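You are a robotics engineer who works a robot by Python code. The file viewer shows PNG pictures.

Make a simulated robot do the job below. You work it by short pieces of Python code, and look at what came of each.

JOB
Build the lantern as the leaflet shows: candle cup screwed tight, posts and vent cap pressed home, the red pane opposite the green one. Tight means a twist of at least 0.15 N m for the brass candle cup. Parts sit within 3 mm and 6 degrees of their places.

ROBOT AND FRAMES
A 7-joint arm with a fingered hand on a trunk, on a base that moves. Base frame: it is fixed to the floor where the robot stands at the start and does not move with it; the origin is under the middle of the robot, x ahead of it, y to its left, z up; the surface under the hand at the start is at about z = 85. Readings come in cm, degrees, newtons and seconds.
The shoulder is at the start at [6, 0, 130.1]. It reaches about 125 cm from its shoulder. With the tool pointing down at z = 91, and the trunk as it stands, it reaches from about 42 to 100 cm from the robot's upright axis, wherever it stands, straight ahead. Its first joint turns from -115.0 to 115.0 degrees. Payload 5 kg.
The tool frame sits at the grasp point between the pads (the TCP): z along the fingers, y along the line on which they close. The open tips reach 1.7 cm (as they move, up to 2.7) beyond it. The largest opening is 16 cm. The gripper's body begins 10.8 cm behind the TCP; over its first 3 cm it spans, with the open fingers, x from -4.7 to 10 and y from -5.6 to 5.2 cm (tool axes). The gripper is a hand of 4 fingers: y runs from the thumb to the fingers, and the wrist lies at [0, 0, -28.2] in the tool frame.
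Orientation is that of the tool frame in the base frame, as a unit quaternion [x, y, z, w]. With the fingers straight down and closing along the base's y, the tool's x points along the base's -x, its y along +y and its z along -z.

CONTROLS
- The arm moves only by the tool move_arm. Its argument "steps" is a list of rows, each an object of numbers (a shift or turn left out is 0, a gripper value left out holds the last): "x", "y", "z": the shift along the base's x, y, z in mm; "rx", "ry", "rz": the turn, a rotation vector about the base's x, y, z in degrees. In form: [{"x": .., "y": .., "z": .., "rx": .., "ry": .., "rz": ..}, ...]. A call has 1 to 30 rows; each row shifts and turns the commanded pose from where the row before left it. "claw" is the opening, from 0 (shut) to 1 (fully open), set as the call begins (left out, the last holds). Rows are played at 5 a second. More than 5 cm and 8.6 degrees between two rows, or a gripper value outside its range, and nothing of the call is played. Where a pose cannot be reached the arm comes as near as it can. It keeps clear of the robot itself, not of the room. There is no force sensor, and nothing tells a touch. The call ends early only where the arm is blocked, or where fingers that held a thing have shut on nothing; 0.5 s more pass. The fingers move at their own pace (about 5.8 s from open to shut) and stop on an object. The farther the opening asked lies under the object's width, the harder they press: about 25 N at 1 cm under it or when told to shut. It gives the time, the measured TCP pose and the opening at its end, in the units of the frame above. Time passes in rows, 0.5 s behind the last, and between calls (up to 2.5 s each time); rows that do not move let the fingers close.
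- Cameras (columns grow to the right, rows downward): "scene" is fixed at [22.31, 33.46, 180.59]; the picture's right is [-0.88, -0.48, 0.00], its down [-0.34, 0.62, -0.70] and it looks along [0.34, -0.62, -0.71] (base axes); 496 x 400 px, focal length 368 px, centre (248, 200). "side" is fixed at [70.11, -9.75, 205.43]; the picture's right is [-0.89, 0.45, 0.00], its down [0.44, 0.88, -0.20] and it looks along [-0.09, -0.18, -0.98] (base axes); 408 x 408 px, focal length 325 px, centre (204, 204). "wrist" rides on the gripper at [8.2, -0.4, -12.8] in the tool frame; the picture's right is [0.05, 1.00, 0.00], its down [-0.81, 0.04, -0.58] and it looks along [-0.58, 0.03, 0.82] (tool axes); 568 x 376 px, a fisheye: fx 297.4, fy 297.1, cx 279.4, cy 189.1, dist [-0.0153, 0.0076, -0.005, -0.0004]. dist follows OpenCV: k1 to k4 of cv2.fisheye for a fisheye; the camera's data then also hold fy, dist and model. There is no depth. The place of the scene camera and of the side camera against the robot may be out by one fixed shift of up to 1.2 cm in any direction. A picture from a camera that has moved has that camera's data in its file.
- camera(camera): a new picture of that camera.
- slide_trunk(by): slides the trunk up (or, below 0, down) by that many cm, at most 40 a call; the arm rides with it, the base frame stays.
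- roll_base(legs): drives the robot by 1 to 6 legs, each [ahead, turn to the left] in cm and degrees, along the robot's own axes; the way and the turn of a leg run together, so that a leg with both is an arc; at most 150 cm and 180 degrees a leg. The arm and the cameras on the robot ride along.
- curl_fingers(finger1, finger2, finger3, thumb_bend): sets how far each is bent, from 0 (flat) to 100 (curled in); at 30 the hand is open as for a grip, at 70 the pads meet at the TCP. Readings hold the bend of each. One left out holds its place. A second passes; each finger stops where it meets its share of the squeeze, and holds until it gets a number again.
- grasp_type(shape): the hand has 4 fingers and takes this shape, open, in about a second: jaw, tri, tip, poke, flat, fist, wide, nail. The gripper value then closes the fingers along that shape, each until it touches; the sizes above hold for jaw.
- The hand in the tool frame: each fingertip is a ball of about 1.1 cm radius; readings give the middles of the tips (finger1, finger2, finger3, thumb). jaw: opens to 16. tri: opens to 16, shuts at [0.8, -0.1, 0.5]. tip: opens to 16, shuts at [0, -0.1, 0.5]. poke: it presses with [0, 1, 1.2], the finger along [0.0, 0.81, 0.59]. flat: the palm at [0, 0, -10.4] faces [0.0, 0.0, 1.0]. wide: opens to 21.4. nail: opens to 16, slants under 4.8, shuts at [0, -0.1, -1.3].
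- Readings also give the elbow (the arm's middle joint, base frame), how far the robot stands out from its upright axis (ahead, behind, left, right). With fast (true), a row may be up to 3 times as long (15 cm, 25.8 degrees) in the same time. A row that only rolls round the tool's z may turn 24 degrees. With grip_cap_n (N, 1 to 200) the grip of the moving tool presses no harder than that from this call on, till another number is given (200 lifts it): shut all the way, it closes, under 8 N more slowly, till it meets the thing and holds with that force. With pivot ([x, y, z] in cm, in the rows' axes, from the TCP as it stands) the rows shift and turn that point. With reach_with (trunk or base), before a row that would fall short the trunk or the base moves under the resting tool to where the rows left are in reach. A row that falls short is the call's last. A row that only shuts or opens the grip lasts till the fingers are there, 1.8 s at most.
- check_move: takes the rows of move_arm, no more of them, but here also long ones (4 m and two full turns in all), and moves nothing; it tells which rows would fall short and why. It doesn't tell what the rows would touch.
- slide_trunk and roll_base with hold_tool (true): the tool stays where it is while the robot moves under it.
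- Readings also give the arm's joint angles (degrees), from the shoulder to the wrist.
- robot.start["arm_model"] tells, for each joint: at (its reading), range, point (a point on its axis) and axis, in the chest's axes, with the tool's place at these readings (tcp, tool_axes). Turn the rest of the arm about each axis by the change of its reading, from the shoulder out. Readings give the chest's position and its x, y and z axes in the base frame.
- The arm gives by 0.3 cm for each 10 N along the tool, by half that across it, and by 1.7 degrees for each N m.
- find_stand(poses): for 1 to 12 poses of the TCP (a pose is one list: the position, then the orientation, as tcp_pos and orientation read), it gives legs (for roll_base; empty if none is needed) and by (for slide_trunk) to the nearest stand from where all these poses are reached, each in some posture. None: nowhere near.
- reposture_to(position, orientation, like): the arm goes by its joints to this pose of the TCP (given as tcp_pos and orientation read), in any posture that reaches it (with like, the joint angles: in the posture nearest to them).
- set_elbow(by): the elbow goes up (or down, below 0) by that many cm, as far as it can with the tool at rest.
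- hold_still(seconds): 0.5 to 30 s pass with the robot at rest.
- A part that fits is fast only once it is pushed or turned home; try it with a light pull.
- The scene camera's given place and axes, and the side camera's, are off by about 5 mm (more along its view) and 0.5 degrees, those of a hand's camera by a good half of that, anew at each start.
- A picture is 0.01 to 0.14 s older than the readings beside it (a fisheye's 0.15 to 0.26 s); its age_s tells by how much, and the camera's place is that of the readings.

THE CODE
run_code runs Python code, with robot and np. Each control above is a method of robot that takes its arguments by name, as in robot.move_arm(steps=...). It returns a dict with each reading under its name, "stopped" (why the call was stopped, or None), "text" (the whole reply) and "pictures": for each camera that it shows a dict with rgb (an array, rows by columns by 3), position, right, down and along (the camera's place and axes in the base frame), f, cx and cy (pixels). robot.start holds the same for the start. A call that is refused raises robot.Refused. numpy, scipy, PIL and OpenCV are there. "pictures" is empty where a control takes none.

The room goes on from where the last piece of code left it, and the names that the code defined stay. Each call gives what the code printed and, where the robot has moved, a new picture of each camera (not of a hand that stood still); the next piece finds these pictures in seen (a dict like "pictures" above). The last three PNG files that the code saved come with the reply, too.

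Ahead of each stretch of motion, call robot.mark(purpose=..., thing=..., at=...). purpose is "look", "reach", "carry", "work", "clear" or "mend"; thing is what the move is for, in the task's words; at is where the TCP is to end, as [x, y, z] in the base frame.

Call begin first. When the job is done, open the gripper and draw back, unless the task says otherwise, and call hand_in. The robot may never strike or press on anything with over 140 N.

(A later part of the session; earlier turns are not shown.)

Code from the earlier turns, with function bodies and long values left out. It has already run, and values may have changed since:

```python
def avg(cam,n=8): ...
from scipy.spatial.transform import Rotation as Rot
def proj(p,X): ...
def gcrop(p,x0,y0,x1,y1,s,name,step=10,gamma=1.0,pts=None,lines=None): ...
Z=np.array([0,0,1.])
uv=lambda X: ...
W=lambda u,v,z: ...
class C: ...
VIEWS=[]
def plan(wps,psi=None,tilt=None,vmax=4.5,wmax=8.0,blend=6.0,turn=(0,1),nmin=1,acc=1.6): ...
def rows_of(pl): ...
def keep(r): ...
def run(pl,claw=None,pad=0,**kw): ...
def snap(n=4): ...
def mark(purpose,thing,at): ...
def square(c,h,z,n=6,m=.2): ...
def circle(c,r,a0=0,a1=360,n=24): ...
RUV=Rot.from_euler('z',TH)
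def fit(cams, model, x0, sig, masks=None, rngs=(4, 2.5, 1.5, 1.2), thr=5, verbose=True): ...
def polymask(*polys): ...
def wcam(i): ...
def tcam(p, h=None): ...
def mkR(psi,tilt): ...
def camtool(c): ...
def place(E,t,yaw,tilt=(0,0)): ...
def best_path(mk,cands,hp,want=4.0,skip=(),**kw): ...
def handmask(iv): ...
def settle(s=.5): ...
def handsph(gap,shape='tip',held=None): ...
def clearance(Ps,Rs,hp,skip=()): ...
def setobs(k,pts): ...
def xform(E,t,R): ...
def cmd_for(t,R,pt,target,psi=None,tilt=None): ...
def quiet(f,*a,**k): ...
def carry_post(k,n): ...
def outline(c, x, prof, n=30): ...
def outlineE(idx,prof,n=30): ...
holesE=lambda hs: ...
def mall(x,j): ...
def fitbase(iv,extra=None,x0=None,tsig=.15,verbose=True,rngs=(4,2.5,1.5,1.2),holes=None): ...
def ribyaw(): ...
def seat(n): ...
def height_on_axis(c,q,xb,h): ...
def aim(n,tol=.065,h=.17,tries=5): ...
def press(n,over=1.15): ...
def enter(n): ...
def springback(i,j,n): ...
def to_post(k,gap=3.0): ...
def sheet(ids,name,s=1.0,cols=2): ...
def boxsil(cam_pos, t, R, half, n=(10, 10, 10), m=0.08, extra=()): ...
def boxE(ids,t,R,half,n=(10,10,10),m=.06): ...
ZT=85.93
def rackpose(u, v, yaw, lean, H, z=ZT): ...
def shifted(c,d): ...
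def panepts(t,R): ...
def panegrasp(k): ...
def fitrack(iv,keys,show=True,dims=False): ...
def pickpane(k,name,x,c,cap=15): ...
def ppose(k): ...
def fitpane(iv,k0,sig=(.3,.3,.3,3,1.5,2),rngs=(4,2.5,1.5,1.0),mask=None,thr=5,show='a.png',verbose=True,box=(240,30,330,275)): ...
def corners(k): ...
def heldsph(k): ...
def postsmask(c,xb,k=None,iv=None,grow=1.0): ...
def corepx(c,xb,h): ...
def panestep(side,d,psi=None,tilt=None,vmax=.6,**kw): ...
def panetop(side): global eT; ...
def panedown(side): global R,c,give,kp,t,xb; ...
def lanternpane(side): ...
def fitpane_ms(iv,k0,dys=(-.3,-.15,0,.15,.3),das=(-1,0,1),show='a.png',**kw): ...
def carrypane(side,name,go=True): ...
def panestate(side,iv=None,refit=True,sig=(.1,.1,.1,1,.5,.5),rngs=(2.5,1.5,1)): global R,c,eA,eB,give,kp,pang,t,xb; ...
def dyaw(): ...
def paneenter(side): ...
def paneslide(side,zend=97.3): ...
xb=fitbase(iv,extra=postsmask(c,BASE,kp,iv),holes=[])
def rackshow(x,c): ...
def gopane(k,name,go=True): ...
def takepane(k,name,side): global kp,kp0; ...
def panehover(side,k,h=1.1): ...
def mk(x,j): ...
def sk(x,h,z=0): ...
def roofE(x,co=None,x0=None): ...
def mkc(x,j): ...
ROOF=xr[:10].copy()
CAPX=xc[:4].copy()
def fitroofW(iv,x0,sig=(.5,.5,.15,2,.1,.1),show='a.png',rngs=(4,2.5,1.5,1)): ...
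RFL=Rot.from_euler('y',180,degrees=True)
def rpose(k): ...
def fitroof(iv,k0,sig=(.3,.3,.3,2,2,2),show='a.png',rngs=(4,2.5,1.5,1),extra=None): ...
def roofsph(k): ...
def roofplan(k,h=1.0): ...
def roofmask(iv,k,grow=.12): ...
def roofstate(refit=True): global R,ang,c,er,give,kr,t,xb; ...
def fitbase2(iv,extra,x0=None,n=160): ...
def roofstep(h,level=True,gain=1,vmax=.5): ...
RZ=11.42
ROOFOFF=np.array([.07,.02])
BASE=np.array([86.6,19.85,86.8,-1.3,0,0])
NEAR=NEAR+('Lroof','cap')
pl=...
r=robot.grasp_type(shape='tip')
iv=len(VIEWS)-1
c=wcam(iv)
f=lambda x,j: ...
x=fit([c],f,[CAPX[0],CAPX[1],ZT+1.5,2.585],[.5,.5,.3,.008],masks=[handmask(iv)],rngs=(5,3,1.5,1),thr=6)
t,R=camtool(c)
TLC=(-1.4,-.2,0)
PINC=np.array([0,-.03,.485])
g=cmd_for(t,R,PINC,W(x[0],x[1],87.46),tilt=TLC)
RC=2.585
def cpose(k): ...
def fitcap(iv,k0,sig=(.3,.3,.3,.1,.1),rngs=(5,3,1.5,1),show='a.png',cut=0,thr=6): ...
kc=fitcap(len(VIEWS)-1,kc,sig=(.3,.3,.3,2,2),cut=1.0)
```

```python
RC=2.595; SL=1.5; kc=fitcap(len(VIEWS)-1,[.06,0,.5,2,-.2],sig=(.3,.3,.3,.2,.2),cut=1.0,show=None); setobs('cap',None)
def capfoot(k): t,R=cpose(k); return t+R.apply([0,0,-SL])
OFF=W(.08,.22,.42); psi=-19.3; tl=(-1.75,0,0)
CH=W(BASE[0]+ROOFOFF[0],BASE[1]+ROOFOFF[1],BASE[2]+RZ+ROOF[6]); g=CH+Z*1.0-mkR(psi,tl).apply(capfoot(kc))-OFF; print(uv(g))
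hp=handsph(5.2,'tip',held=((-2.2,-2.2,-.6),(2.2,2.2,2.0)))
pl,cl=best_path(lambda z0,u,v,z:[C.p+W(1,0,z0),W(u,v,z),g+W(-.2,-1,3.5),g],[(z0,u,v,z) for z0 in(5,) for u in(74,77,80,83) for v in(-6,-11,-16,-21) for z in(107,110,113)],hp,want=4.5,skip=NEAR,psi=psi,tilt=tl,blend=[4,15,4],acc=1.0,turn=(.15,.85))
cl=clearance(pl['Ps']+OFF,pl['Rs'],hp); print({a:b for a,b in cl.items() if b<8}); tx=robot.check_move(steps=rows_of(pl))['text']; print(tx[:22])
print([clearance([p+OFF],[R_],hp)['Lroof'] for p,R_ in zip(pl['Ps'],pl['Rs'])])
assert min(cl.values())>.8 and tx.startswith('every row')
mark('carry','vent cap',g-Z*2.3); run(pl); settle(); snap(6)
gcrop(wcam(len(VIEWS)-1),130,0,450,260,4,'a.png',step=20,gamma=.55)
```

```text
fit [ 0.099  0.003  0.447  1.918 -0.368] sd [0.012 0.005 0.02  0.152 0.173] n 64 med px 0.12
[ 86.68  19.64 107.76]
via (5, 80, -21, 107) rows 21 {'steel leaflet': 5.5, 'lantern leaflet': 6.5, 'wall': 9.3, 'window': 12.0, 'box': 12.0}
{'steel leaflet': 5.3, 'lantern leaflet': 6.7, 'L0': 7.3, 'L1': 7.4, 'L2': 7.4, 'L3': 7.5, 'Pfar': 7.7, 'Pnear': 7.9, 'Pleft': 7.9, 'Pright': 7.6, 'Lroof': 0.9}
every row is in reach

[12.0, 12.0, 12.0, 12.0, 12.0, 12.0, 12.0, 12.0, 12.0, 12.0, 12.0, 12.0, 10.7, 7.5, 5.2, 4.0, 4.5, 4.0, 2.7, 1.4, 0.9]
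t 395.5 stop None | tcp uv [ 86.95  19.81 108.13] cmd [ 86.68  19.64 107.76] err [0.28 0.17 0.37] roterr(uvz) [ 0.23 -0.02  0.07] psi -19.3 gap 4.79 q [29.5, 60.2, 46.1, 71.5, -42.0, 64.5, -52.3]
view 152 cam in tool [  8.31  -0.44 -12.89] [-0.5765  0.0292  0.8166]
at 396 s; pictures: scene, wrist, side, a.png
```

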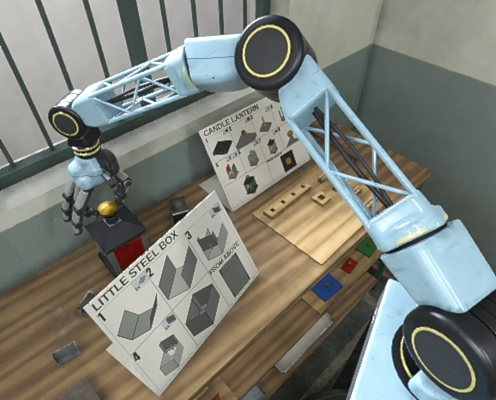

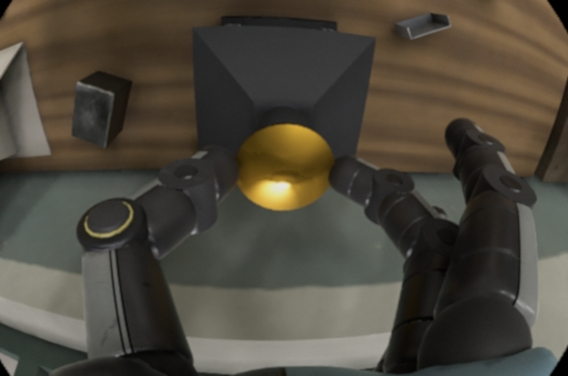

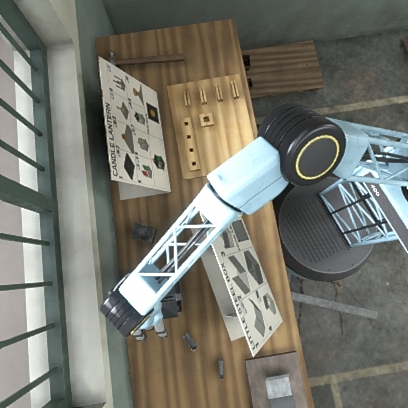

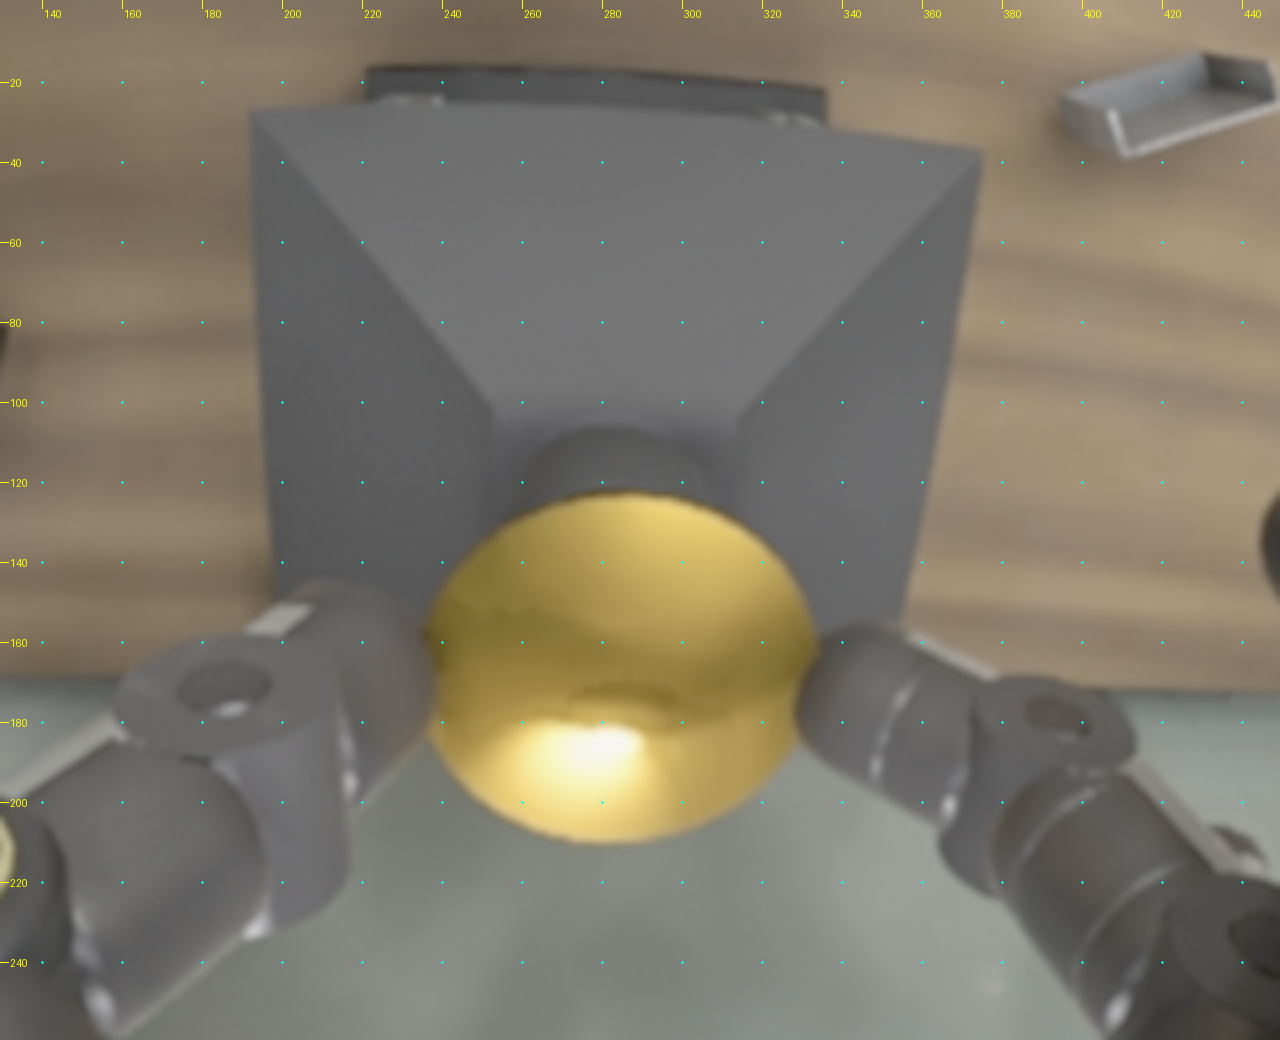

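```python
XR=np.array([BASE[0]+.07,BASE[1]+.02,BASE[2]+RZ,BASE[3],0,0])
def capstate(tsig=.3):
    global kc,c,t,R,xrf,xb,ec,cang,give,rr
    iv=len(VIEWS)-1; c=wcam(iv); t,R=camtool(c); p=tcam(VIEWS[iv])
    kc=fitcap(iv,kc,sig=(.3,.3,.3,tsig,tsig),cut=1.0,show=None)
    m=polymask(proj(p,xform(circle((0,0,0),RC+.2),*cpose(kc))[:,:3]).round(),[(0,140),(240,140),(240,376),(0,376)],[(240,150),(568,150),(568,376),(240,376)])
    E=np.vstack([square((0,0),ROOF[3],ROOF[4],30,.04),circle((0,0,ROOF[8]),ROOF[5],115,245,16),roofE(ROOF)[80:]]); f=lambda x,j:place(E,x[:3],x[3],x[4:6])
    xrf=fit([c],f,XR,(.5,.5,.3,2,.12,.12),masks=[m],thr=3); pts=f(xrf,0)[fit.D[0][2],:3]
    rm=polymask(proj(c,place(square((0,0),ROOF[3]+.12,ROOF[4],12,0),xrf[:3],xrf[3])[:,:3]).round()); xb=fitbase2(iv,rm|postsmask(c,BASE,grow=.8))
    CH=place(np.array([[0,0,ROOF[6],1,0,0.]]),xrf[:3],xrf[3],xrf[4:6])[0,:3]; ec=RUV.inv().apply(R.apply(capfoot(kc))+t-CH)
    up=RUV.inv().apply((R*cpose(kc)[1]).apply(Z)); cang=np.degrees(up[:2]); give=t-C.p+W(*XR[:3])-W(*xrf[:3]); rr=xrf[:3]-xb[:3]
    print('sleeve foot - chimney top',ec.round(2),'cap leans (u,v)',cang.round(2),'give',uv(give),'read give',uv(np.array(C.last['tcp_pos'])-C.p),'roof - plate',rr.round(2))
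    gcrop(c,130,0,450,260,4,'a.png',step=20,gamma=.55,pts=np.vstack([pts,fitbase.pts,R.apply(fitcap.pts)+t]))
capstate()
sc=avg('scene',8); gcrop(sc,85,190,135,240,18,'c.png',step=10,gamma=.6)
```

```text
fit [ 0.12   0.006  0.419  2.318 -0.706] sd [0.012 0.004 0.021 0.171 0.209] n 66 med px 0.1
fit [86.738 19.86  98.182 -1.293  0.089  0.011] sd [0.006 0.004 0.012 0.046 0.095 0.1  ] n 90 med px 0.06
fit [86.682 19.852 86.795 -1.231  0.    -0.   ] sd [0.006 0.013 0.042 0.085 0.01  0.01 ] n 64 med px 0.1
sleeve foot - chimney top [ 0.05 -0.05  1.09] cap leans (u,v) [-0.83  0.36] give [0.14 0.16 0.49] read give [0.27 0.17 0.4 ] roof - plate [ 0.06  0.01 11.39]
at 396 s; pictures: a.png, c.png
```

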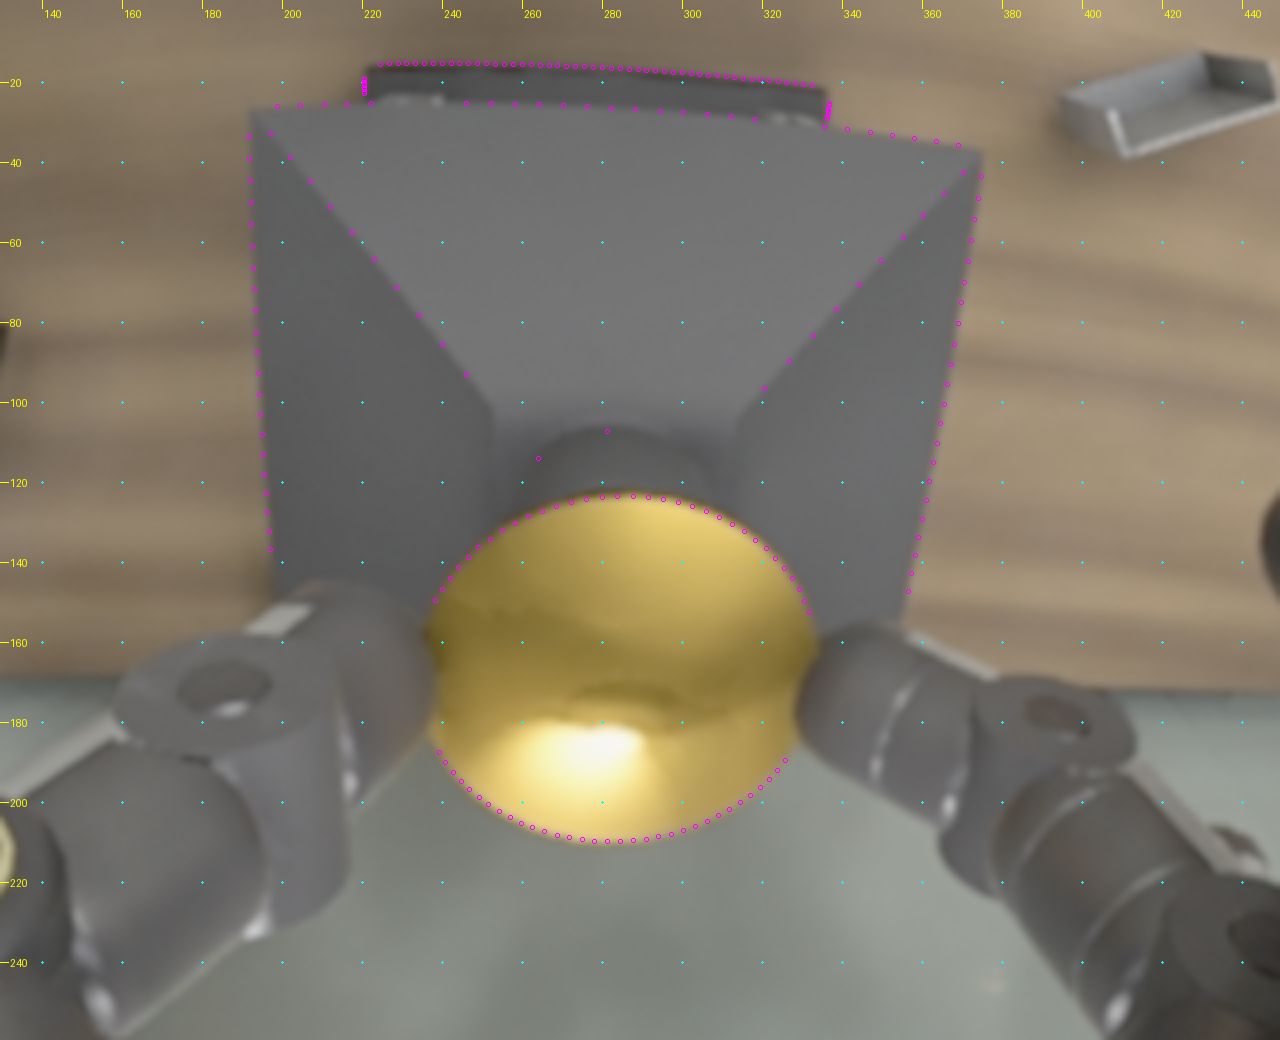

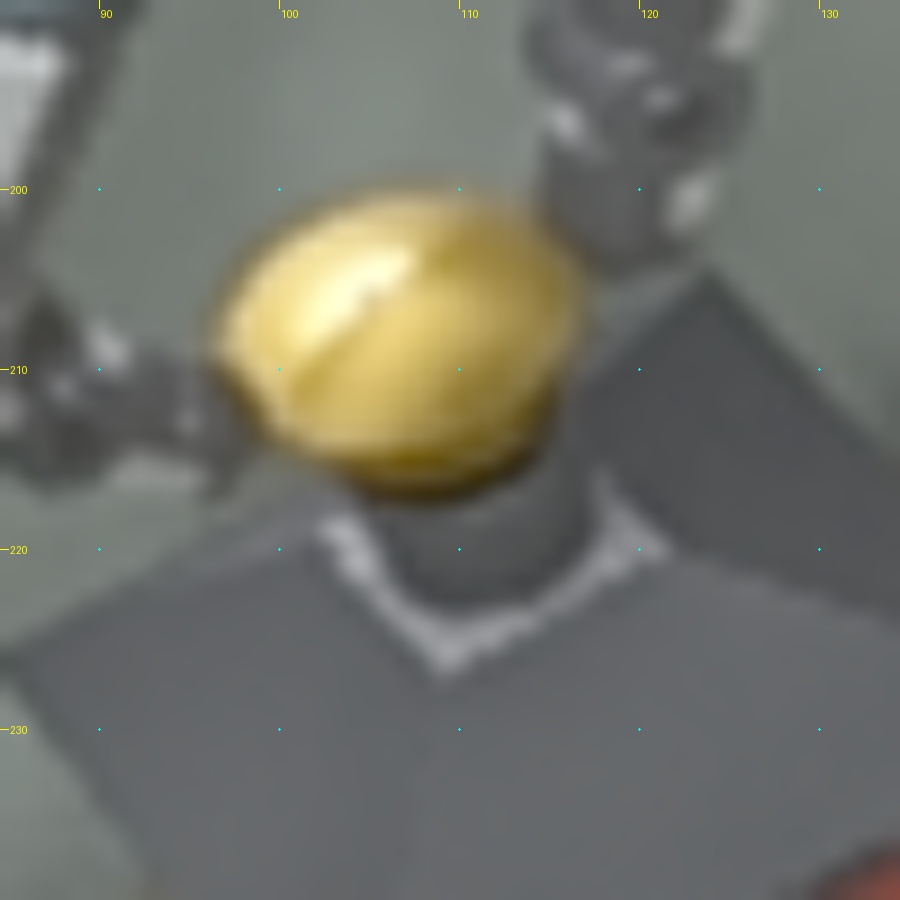

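```python
def capstep(d,vmax=.35,**kw):
    quiet(run,plan([C.p+W(*d)],vmax=vmax,acc=.6)); settle(); quiet(snap,6); print('cmd',uv(C.p),'gap',C.last['finger_gap']); capstate(**kw)
capstep([-.04,.05,.2-ec[2]])
```

```text
cmd [ 86.64  19.69 106.86] gap 4.79
fit [ 0.116  0.009  0.424  2.425 -0.857] sd [0.012 0.004 0.021 0.17  0.211] n 66 med px 0.08
fit [86.688 19.86  98.176 -1.272 -0.012 -0.009] sd [0.005 0.004 0.012 0.044 0.089 0.1  ] n 91 med px 0.08
fit [86.625 19.838 86.76  -1.225  0.    -0.   ] sd [0.006 0.012 0.04  0.082 0.01  0.01 ] n 65 med px 0.1
sleeve foot - chimney top [ 0.04 -0.01  0.18] cap leans (u,v) [-0.95  0.45] give [0.16 0.16 0.47] read give [0.11 0.21 0.38] roof - plate [ 0.06  0.02 11.42]
at 397 s; pictures: scene, wrist, side, a.png
```

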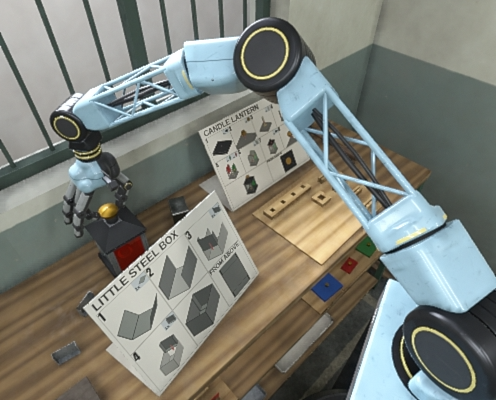

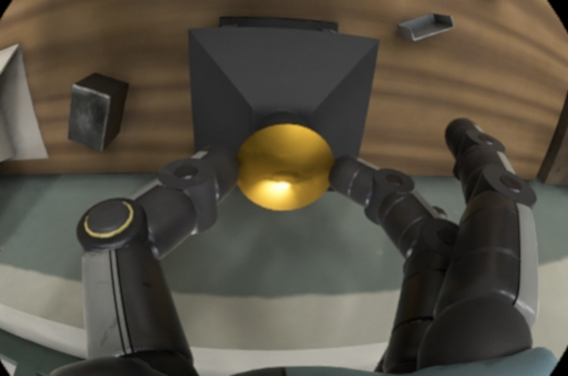

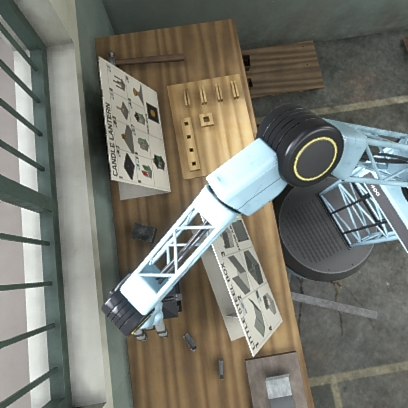

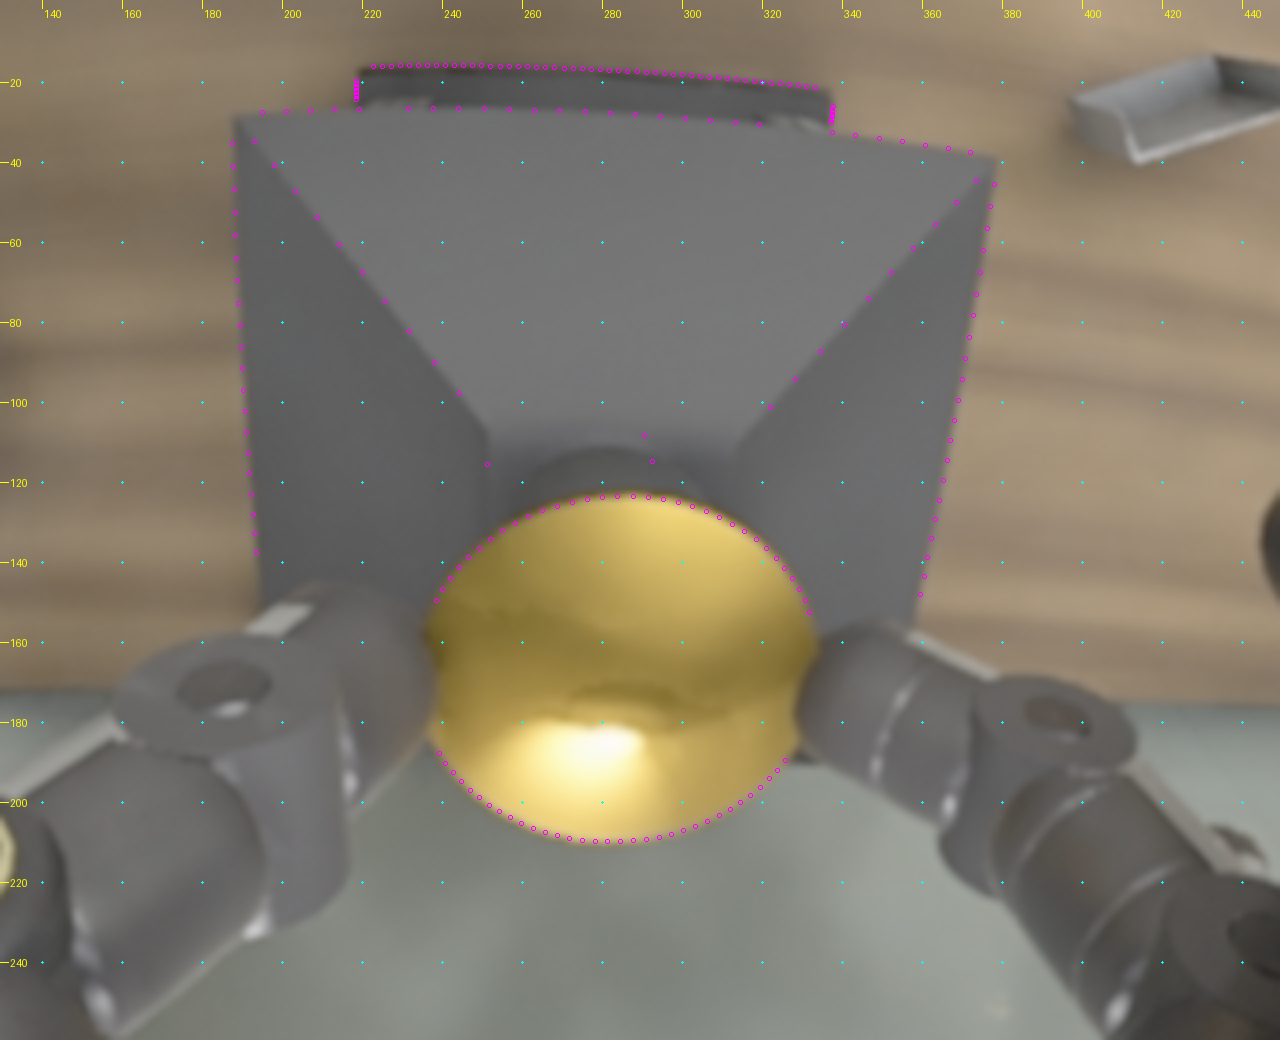

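```python
capstep([-.04,.01,-.4-ec[2]],vmax=.2,tsig=1.5)
```

```text
cmd [ 86.6   19.7  106.28] gap 4.79
fit [ 0.113  0.009  0.433  2.455 -1.032] sd [0.015 0.004 0.028 0.211 0.293] n 66 med px 0.09
fit [86.614 19.907 98.119 -1.266  0.069  0.096] sd [0.005 0.004 0.012 0.047 0.092 0.101] n 90 med px 0.1
fit [86.54  19.887 86.723 -1.203  0.    -0.   ] sd [0.006 0.012 0.037 0.086 0.01  0.01 ] n 68 med px 0.1
sleeve foot - chimney top [-0.07 -0.06 -0.31] cap leans (u,v) [-1.08  0.5 ] give [0.1  0.09 0.57] read give [0.07 0.11 0.35] roof - plate [ 0.07  0.02 11.4 ]
at 399 s; pictures: scene, wrist, side, a.png
```

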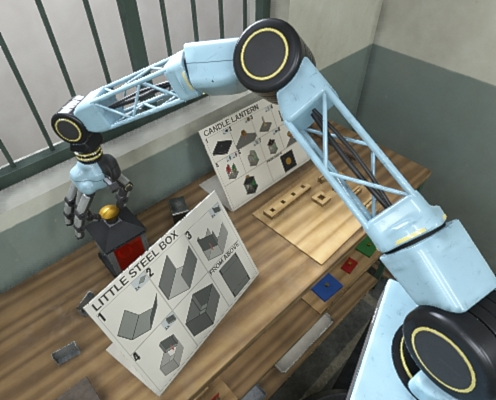

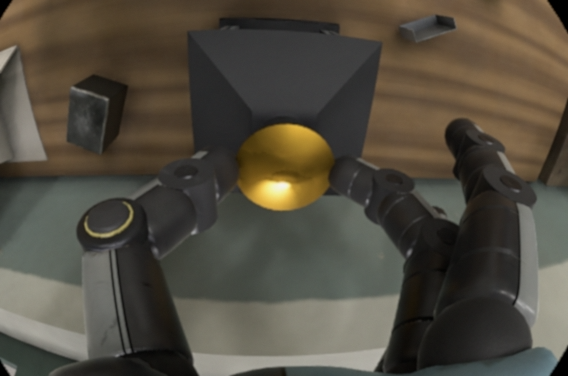

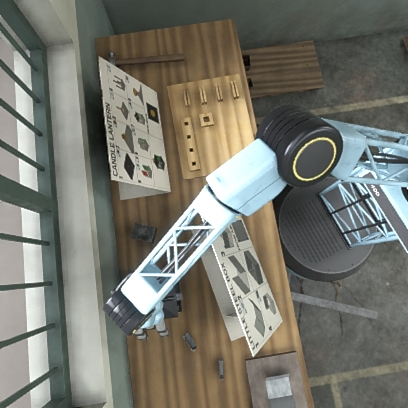

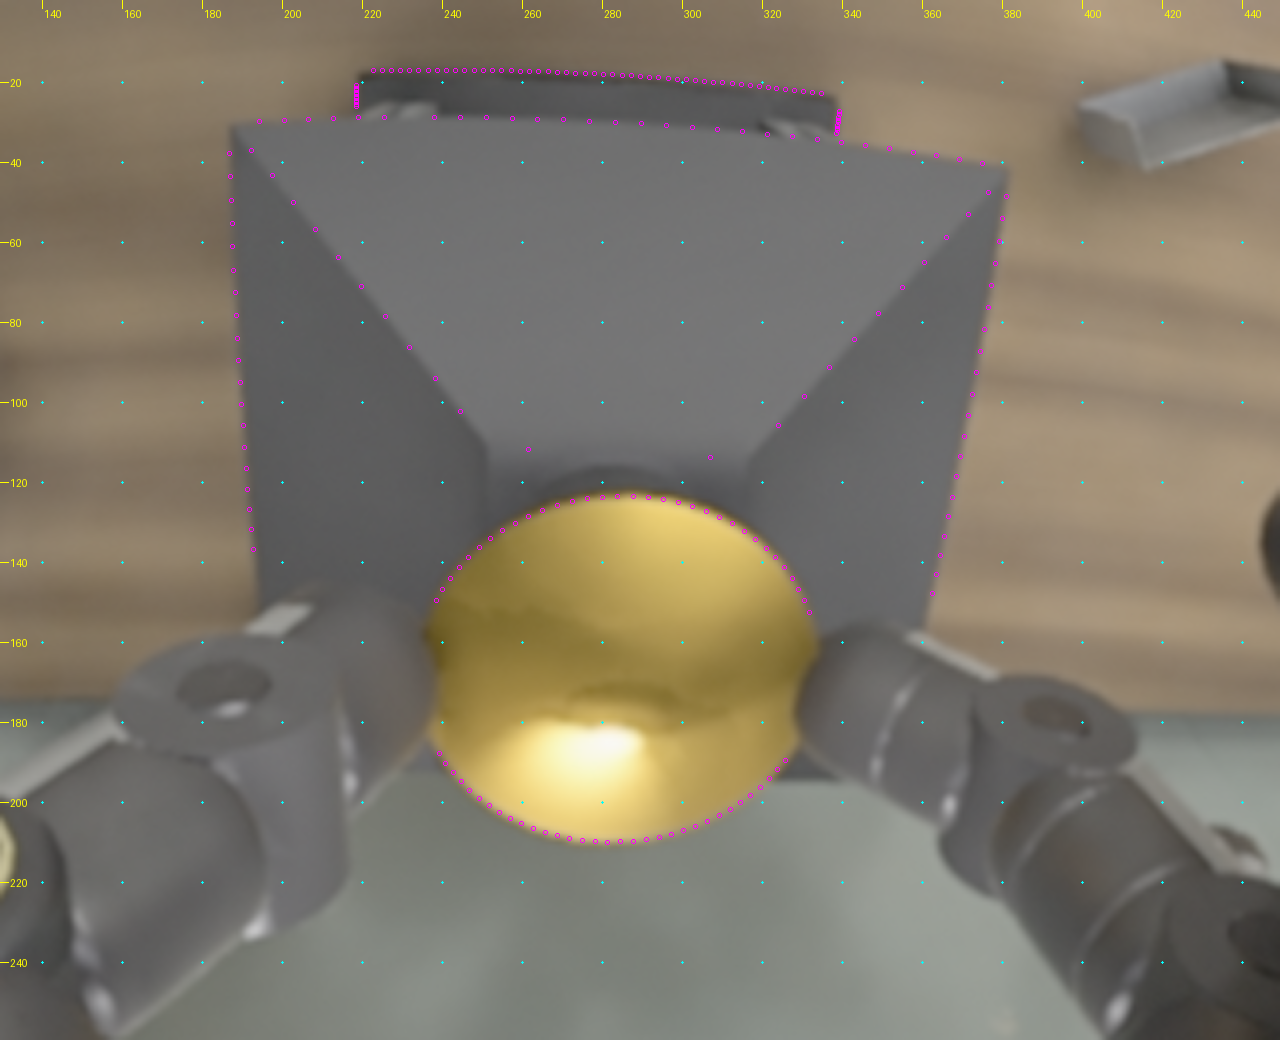

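```python
mark('work','vent cap',C.p-Z*1.2); capstep([.06,.06,-1.35],vmax=.25,tsig=1.5)
sc=avg('scene',8); gcrop(sc,85,190,135,240,18,'c.png',step=10,gamma=.6)
```

```text
cmd [ 86.66  19.76 104.93] gap 4.8
fit [ 0.141  0.023  0.331  2.336 -0.386] sd [0.015 0.004 0.028 0.214 0.291] n 66 med px 0.09
fit [86.677 19.867 98.125 -1.276  0.027  0.036] sd [0.005 0.004 0.011 0.045 0.086 0.099] n 87 med px 0.09
fit [86.612 19.832 86.729 -1.212  0.    -0.   ] sd [0.005 0.012 0.038 0.079 0.01  0.01 ] n 66 med px 0.1
sleeve foot - chimney top [ 0.01  0.01 -1.14] cap leans (u,v) [-0.63  0.39] give [0.15 0.1  0.99] read give [0.17 0.25 0.84] roof - plate [ 0.07  0.03 11.4 ]
at 401 s; pictures: scene, wrist, side, a.png, c.png
```

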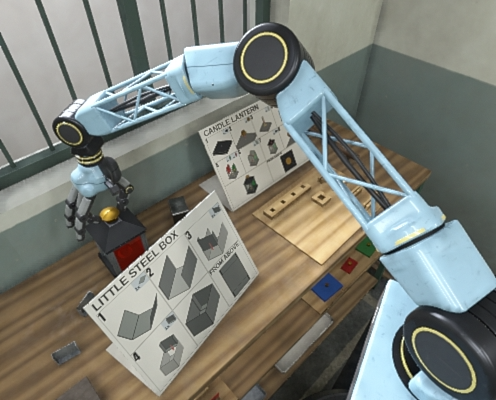

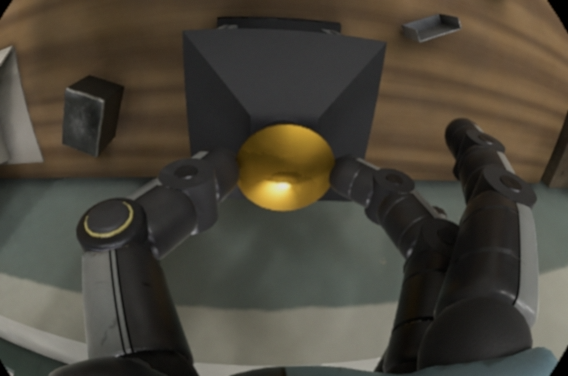

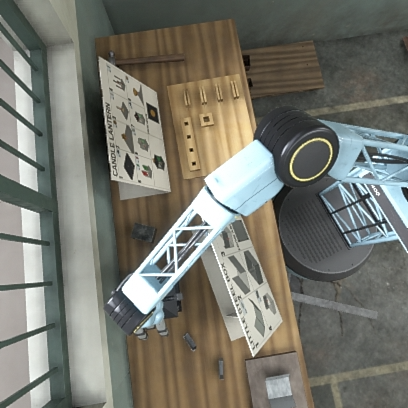

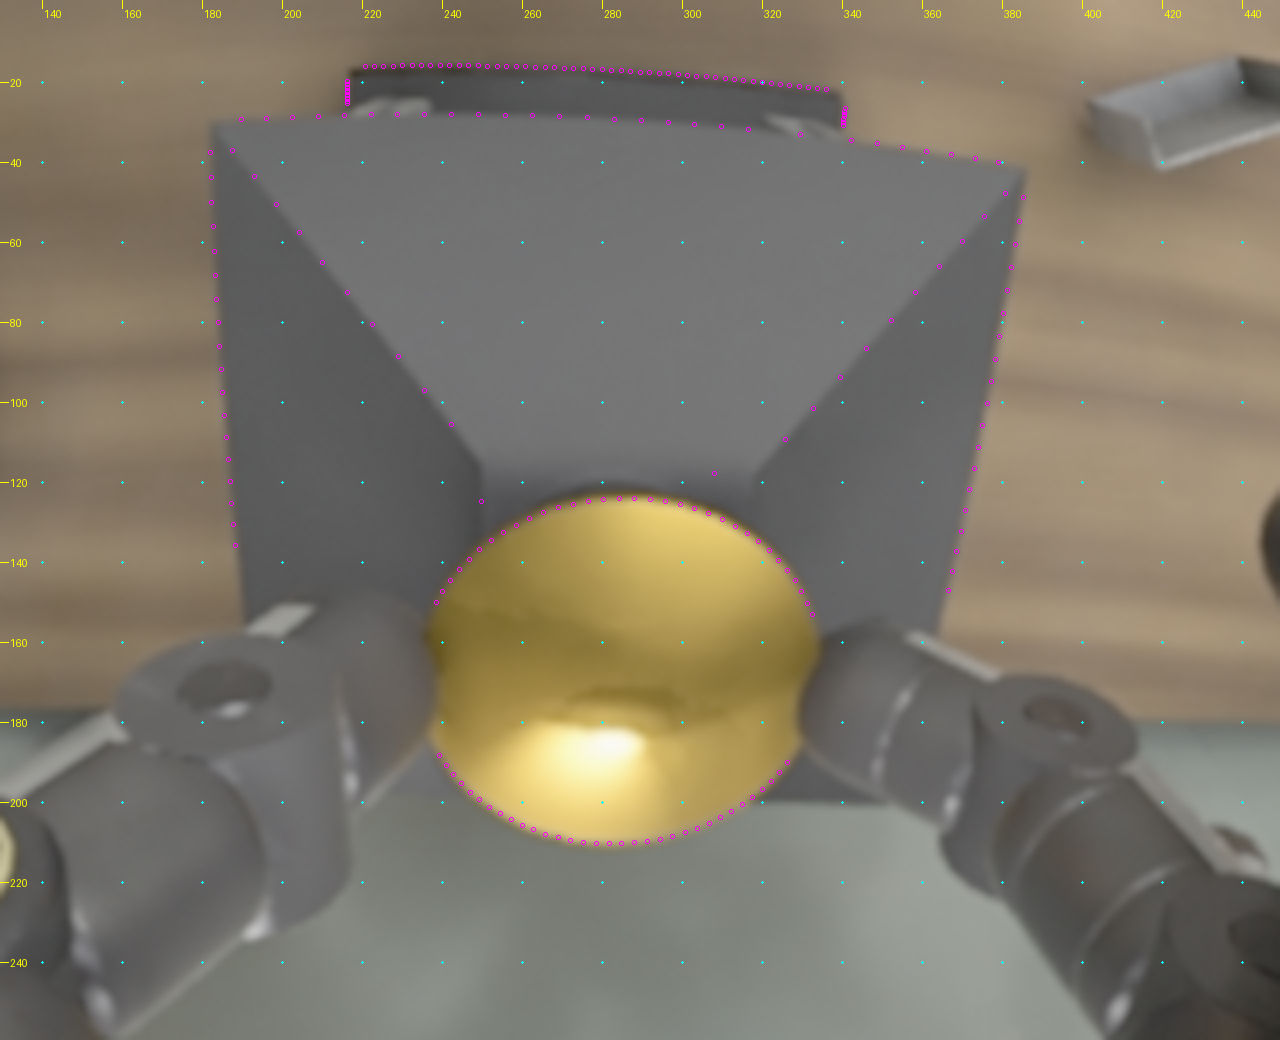

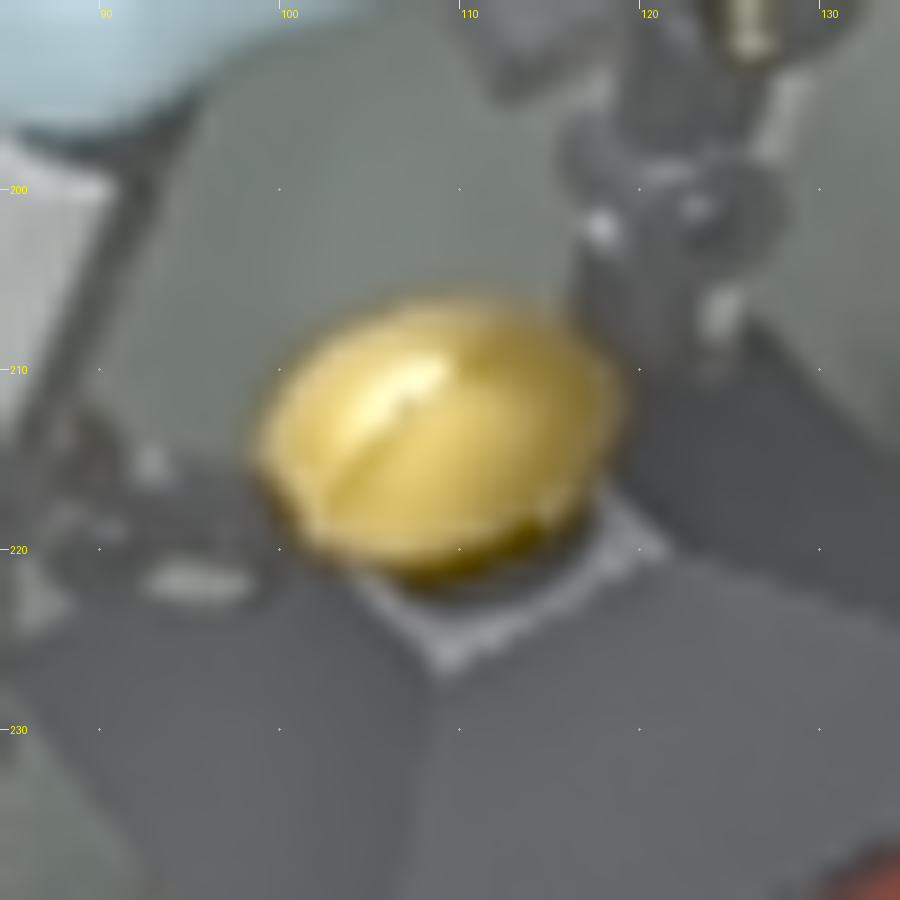

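```python
capstep([0,0,-.65],vmax=.2,tsig=1.5)
```

```text
cmd [ 86.66  19.76 104.28] gap 4.8
fit [ 0.135  0.019  0.28   2.165 -0.523] sd [0.015 0.004 0.028 0.209 0.287] n 66 med px 0.08
fit [86.761 19.889 98.205 -1.224  0.085  0.018] sd [0.005 0.004 0.011 0.045 0.082 0.101] n 87 med px 0.1
fit [86.714 19.848 86.8   -1.146 -0.    -0.   ] sd [0.005 0.012 0.038 0.081 0.01  0.01 ] n 64 med px 0.1
sleeve foot - chimney top [-0.03 -0.   -1.25] cap leans (u,v) [-0.98  0.32] give [0.09 0.08 1.48] read give [0.14 0.15 1.42] roof - plate [ 0.05  0.04 11.4 ]
at 403 s; pictures: scene, wrist, side, a.png
```

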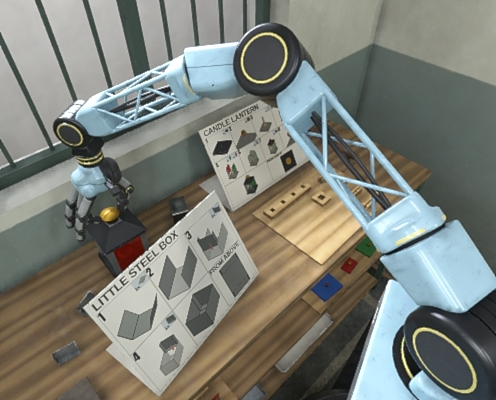

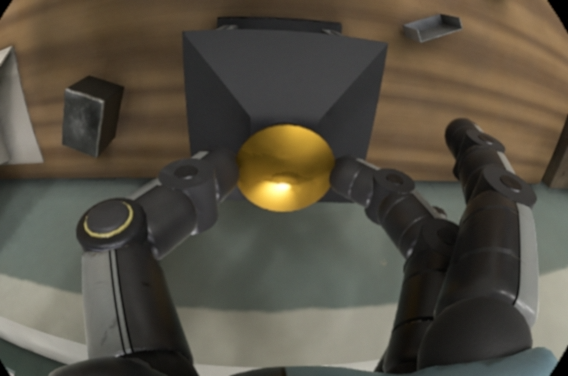

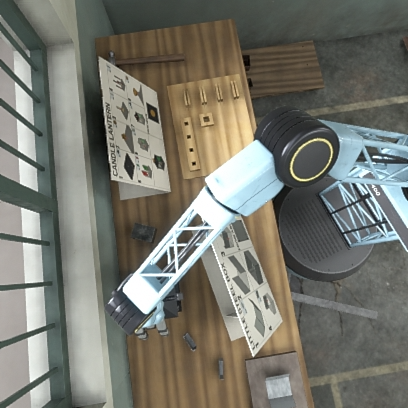

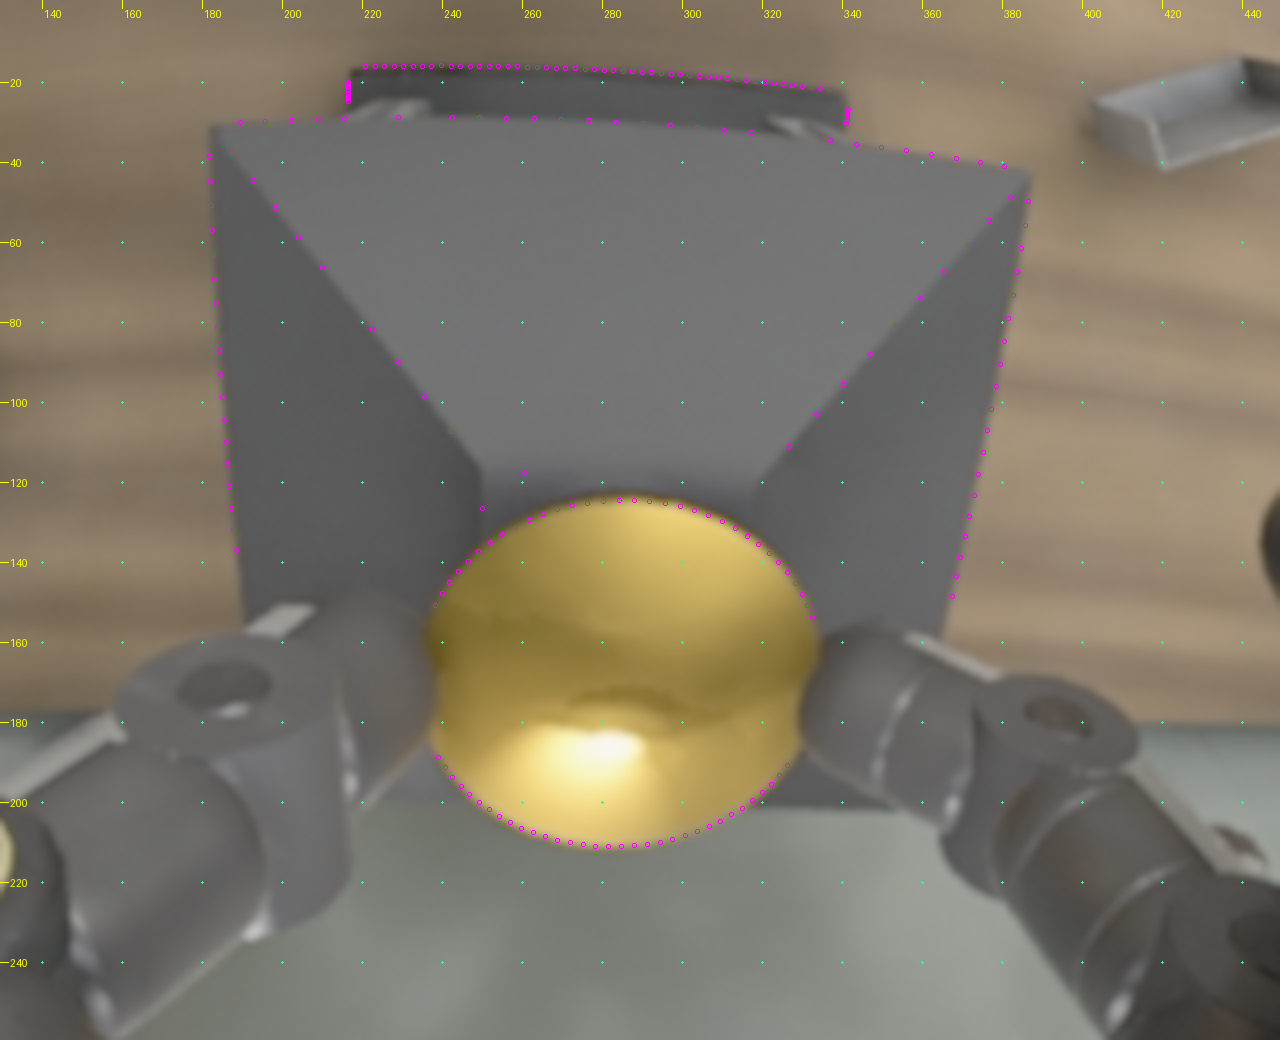

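```python
capstep([0,0,-.3],vmax=.2,tsig=1.5)
```

```text
cmd [ 86.66  19.76 103.98] gap 4.8
fit [ 0.133  0.034  0.222  2.278 -0.129] sd [0.015 0.004 0.028 0.205 0.284] n 66 med px 0.09
fit [86.733 19.932 98.224 -1.314  0.118  0.018] sd [0.005 0.004 0.011 0.044 0.081 0.099] n 89 med px 0.1
fit [86.676 19.909 86.81  -1.258 -0.     0.   ] sd [0.005 0.012 0.037 0.078 0.01  0.01 ] n 66 med px 0.1
sleeve foot - chimney top [-0.04 -0.01 -1.24] cap leans (u,v) [-0.65  0.26] give [0.09 0.05 1.73] read give [0.12 0.13 1.67] roof - plate [ 0.06  0.02 11.41]
at 404 s; pictures: scene, wrist, side, a.png
```

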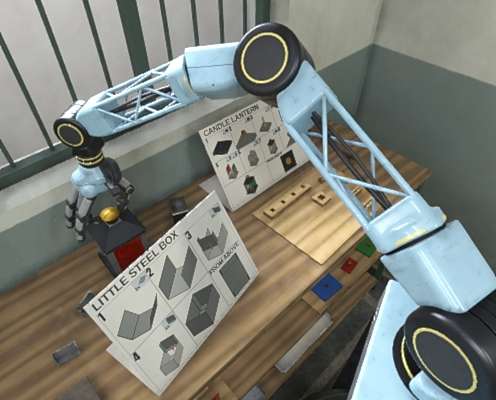

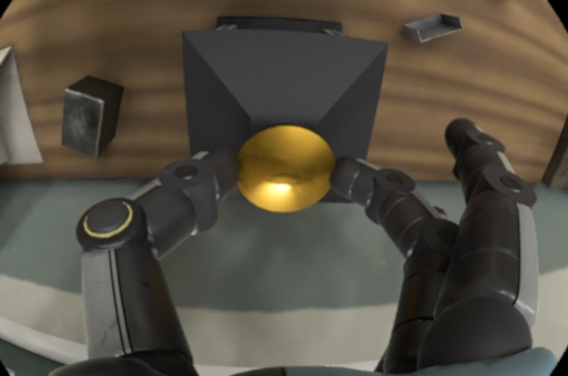

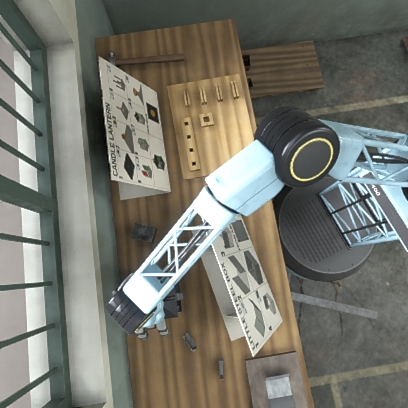

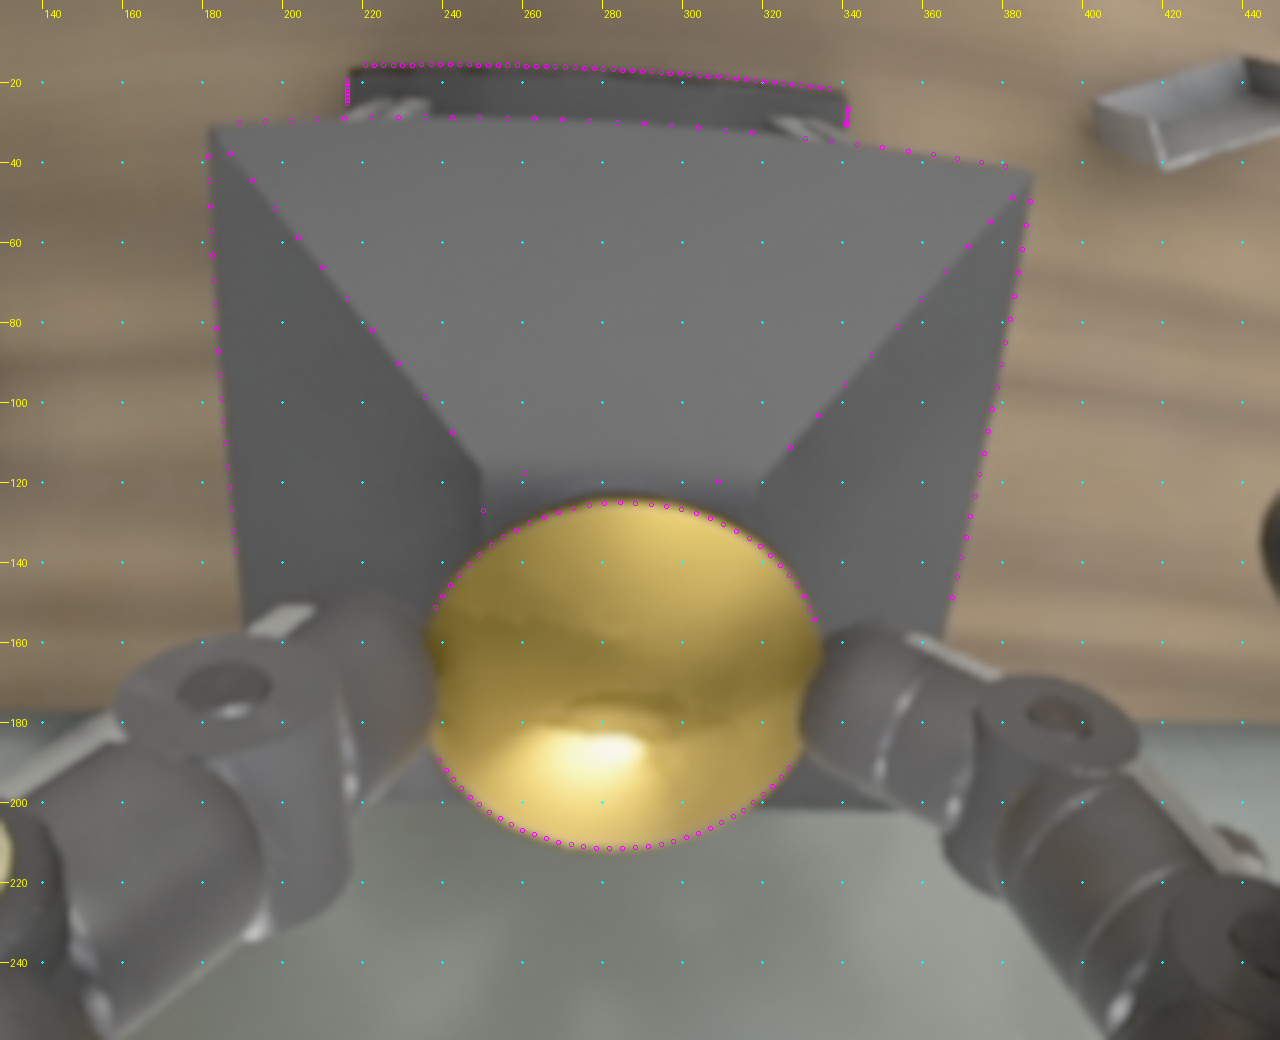

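```python
mark('work','vent cap',C.p+Z*1.65); capstep([-.08,-.08,1.65],vmax=.4,tsig=1.5)
```

```text
cmd [ 86.58  19.68 105.63] gap 4.77
fit [ 0.13   0.027  0.391  2.547 -0.668] sd [0.015 0.004 0.028 0.213 0.293] n 66 med px 0.1
fit [86.603 19.845 98.483 -1.283 -0.11   0.028] sd [0.005 0.004 0.011 0.047 0.083 0.1  ] n 87 med px 0.1
fit [86.538 19.88  86.813 -1.225 -0.     0.   ] sd [0.006 0.012 0.037 0.088 0.01  0.01 ] n 68 med px 0.1
sleeve foot - chimney top [-0.04  0.01 -1.23] cap leans (u,v) [-0.74  0.59] give [0.16 0.19 0.26] read give [0.12 0.36 0.46] roof - plate [ 0.06 -0.04 11.67]
at 406 s; pictures: scene, wrist, side, a.png
```

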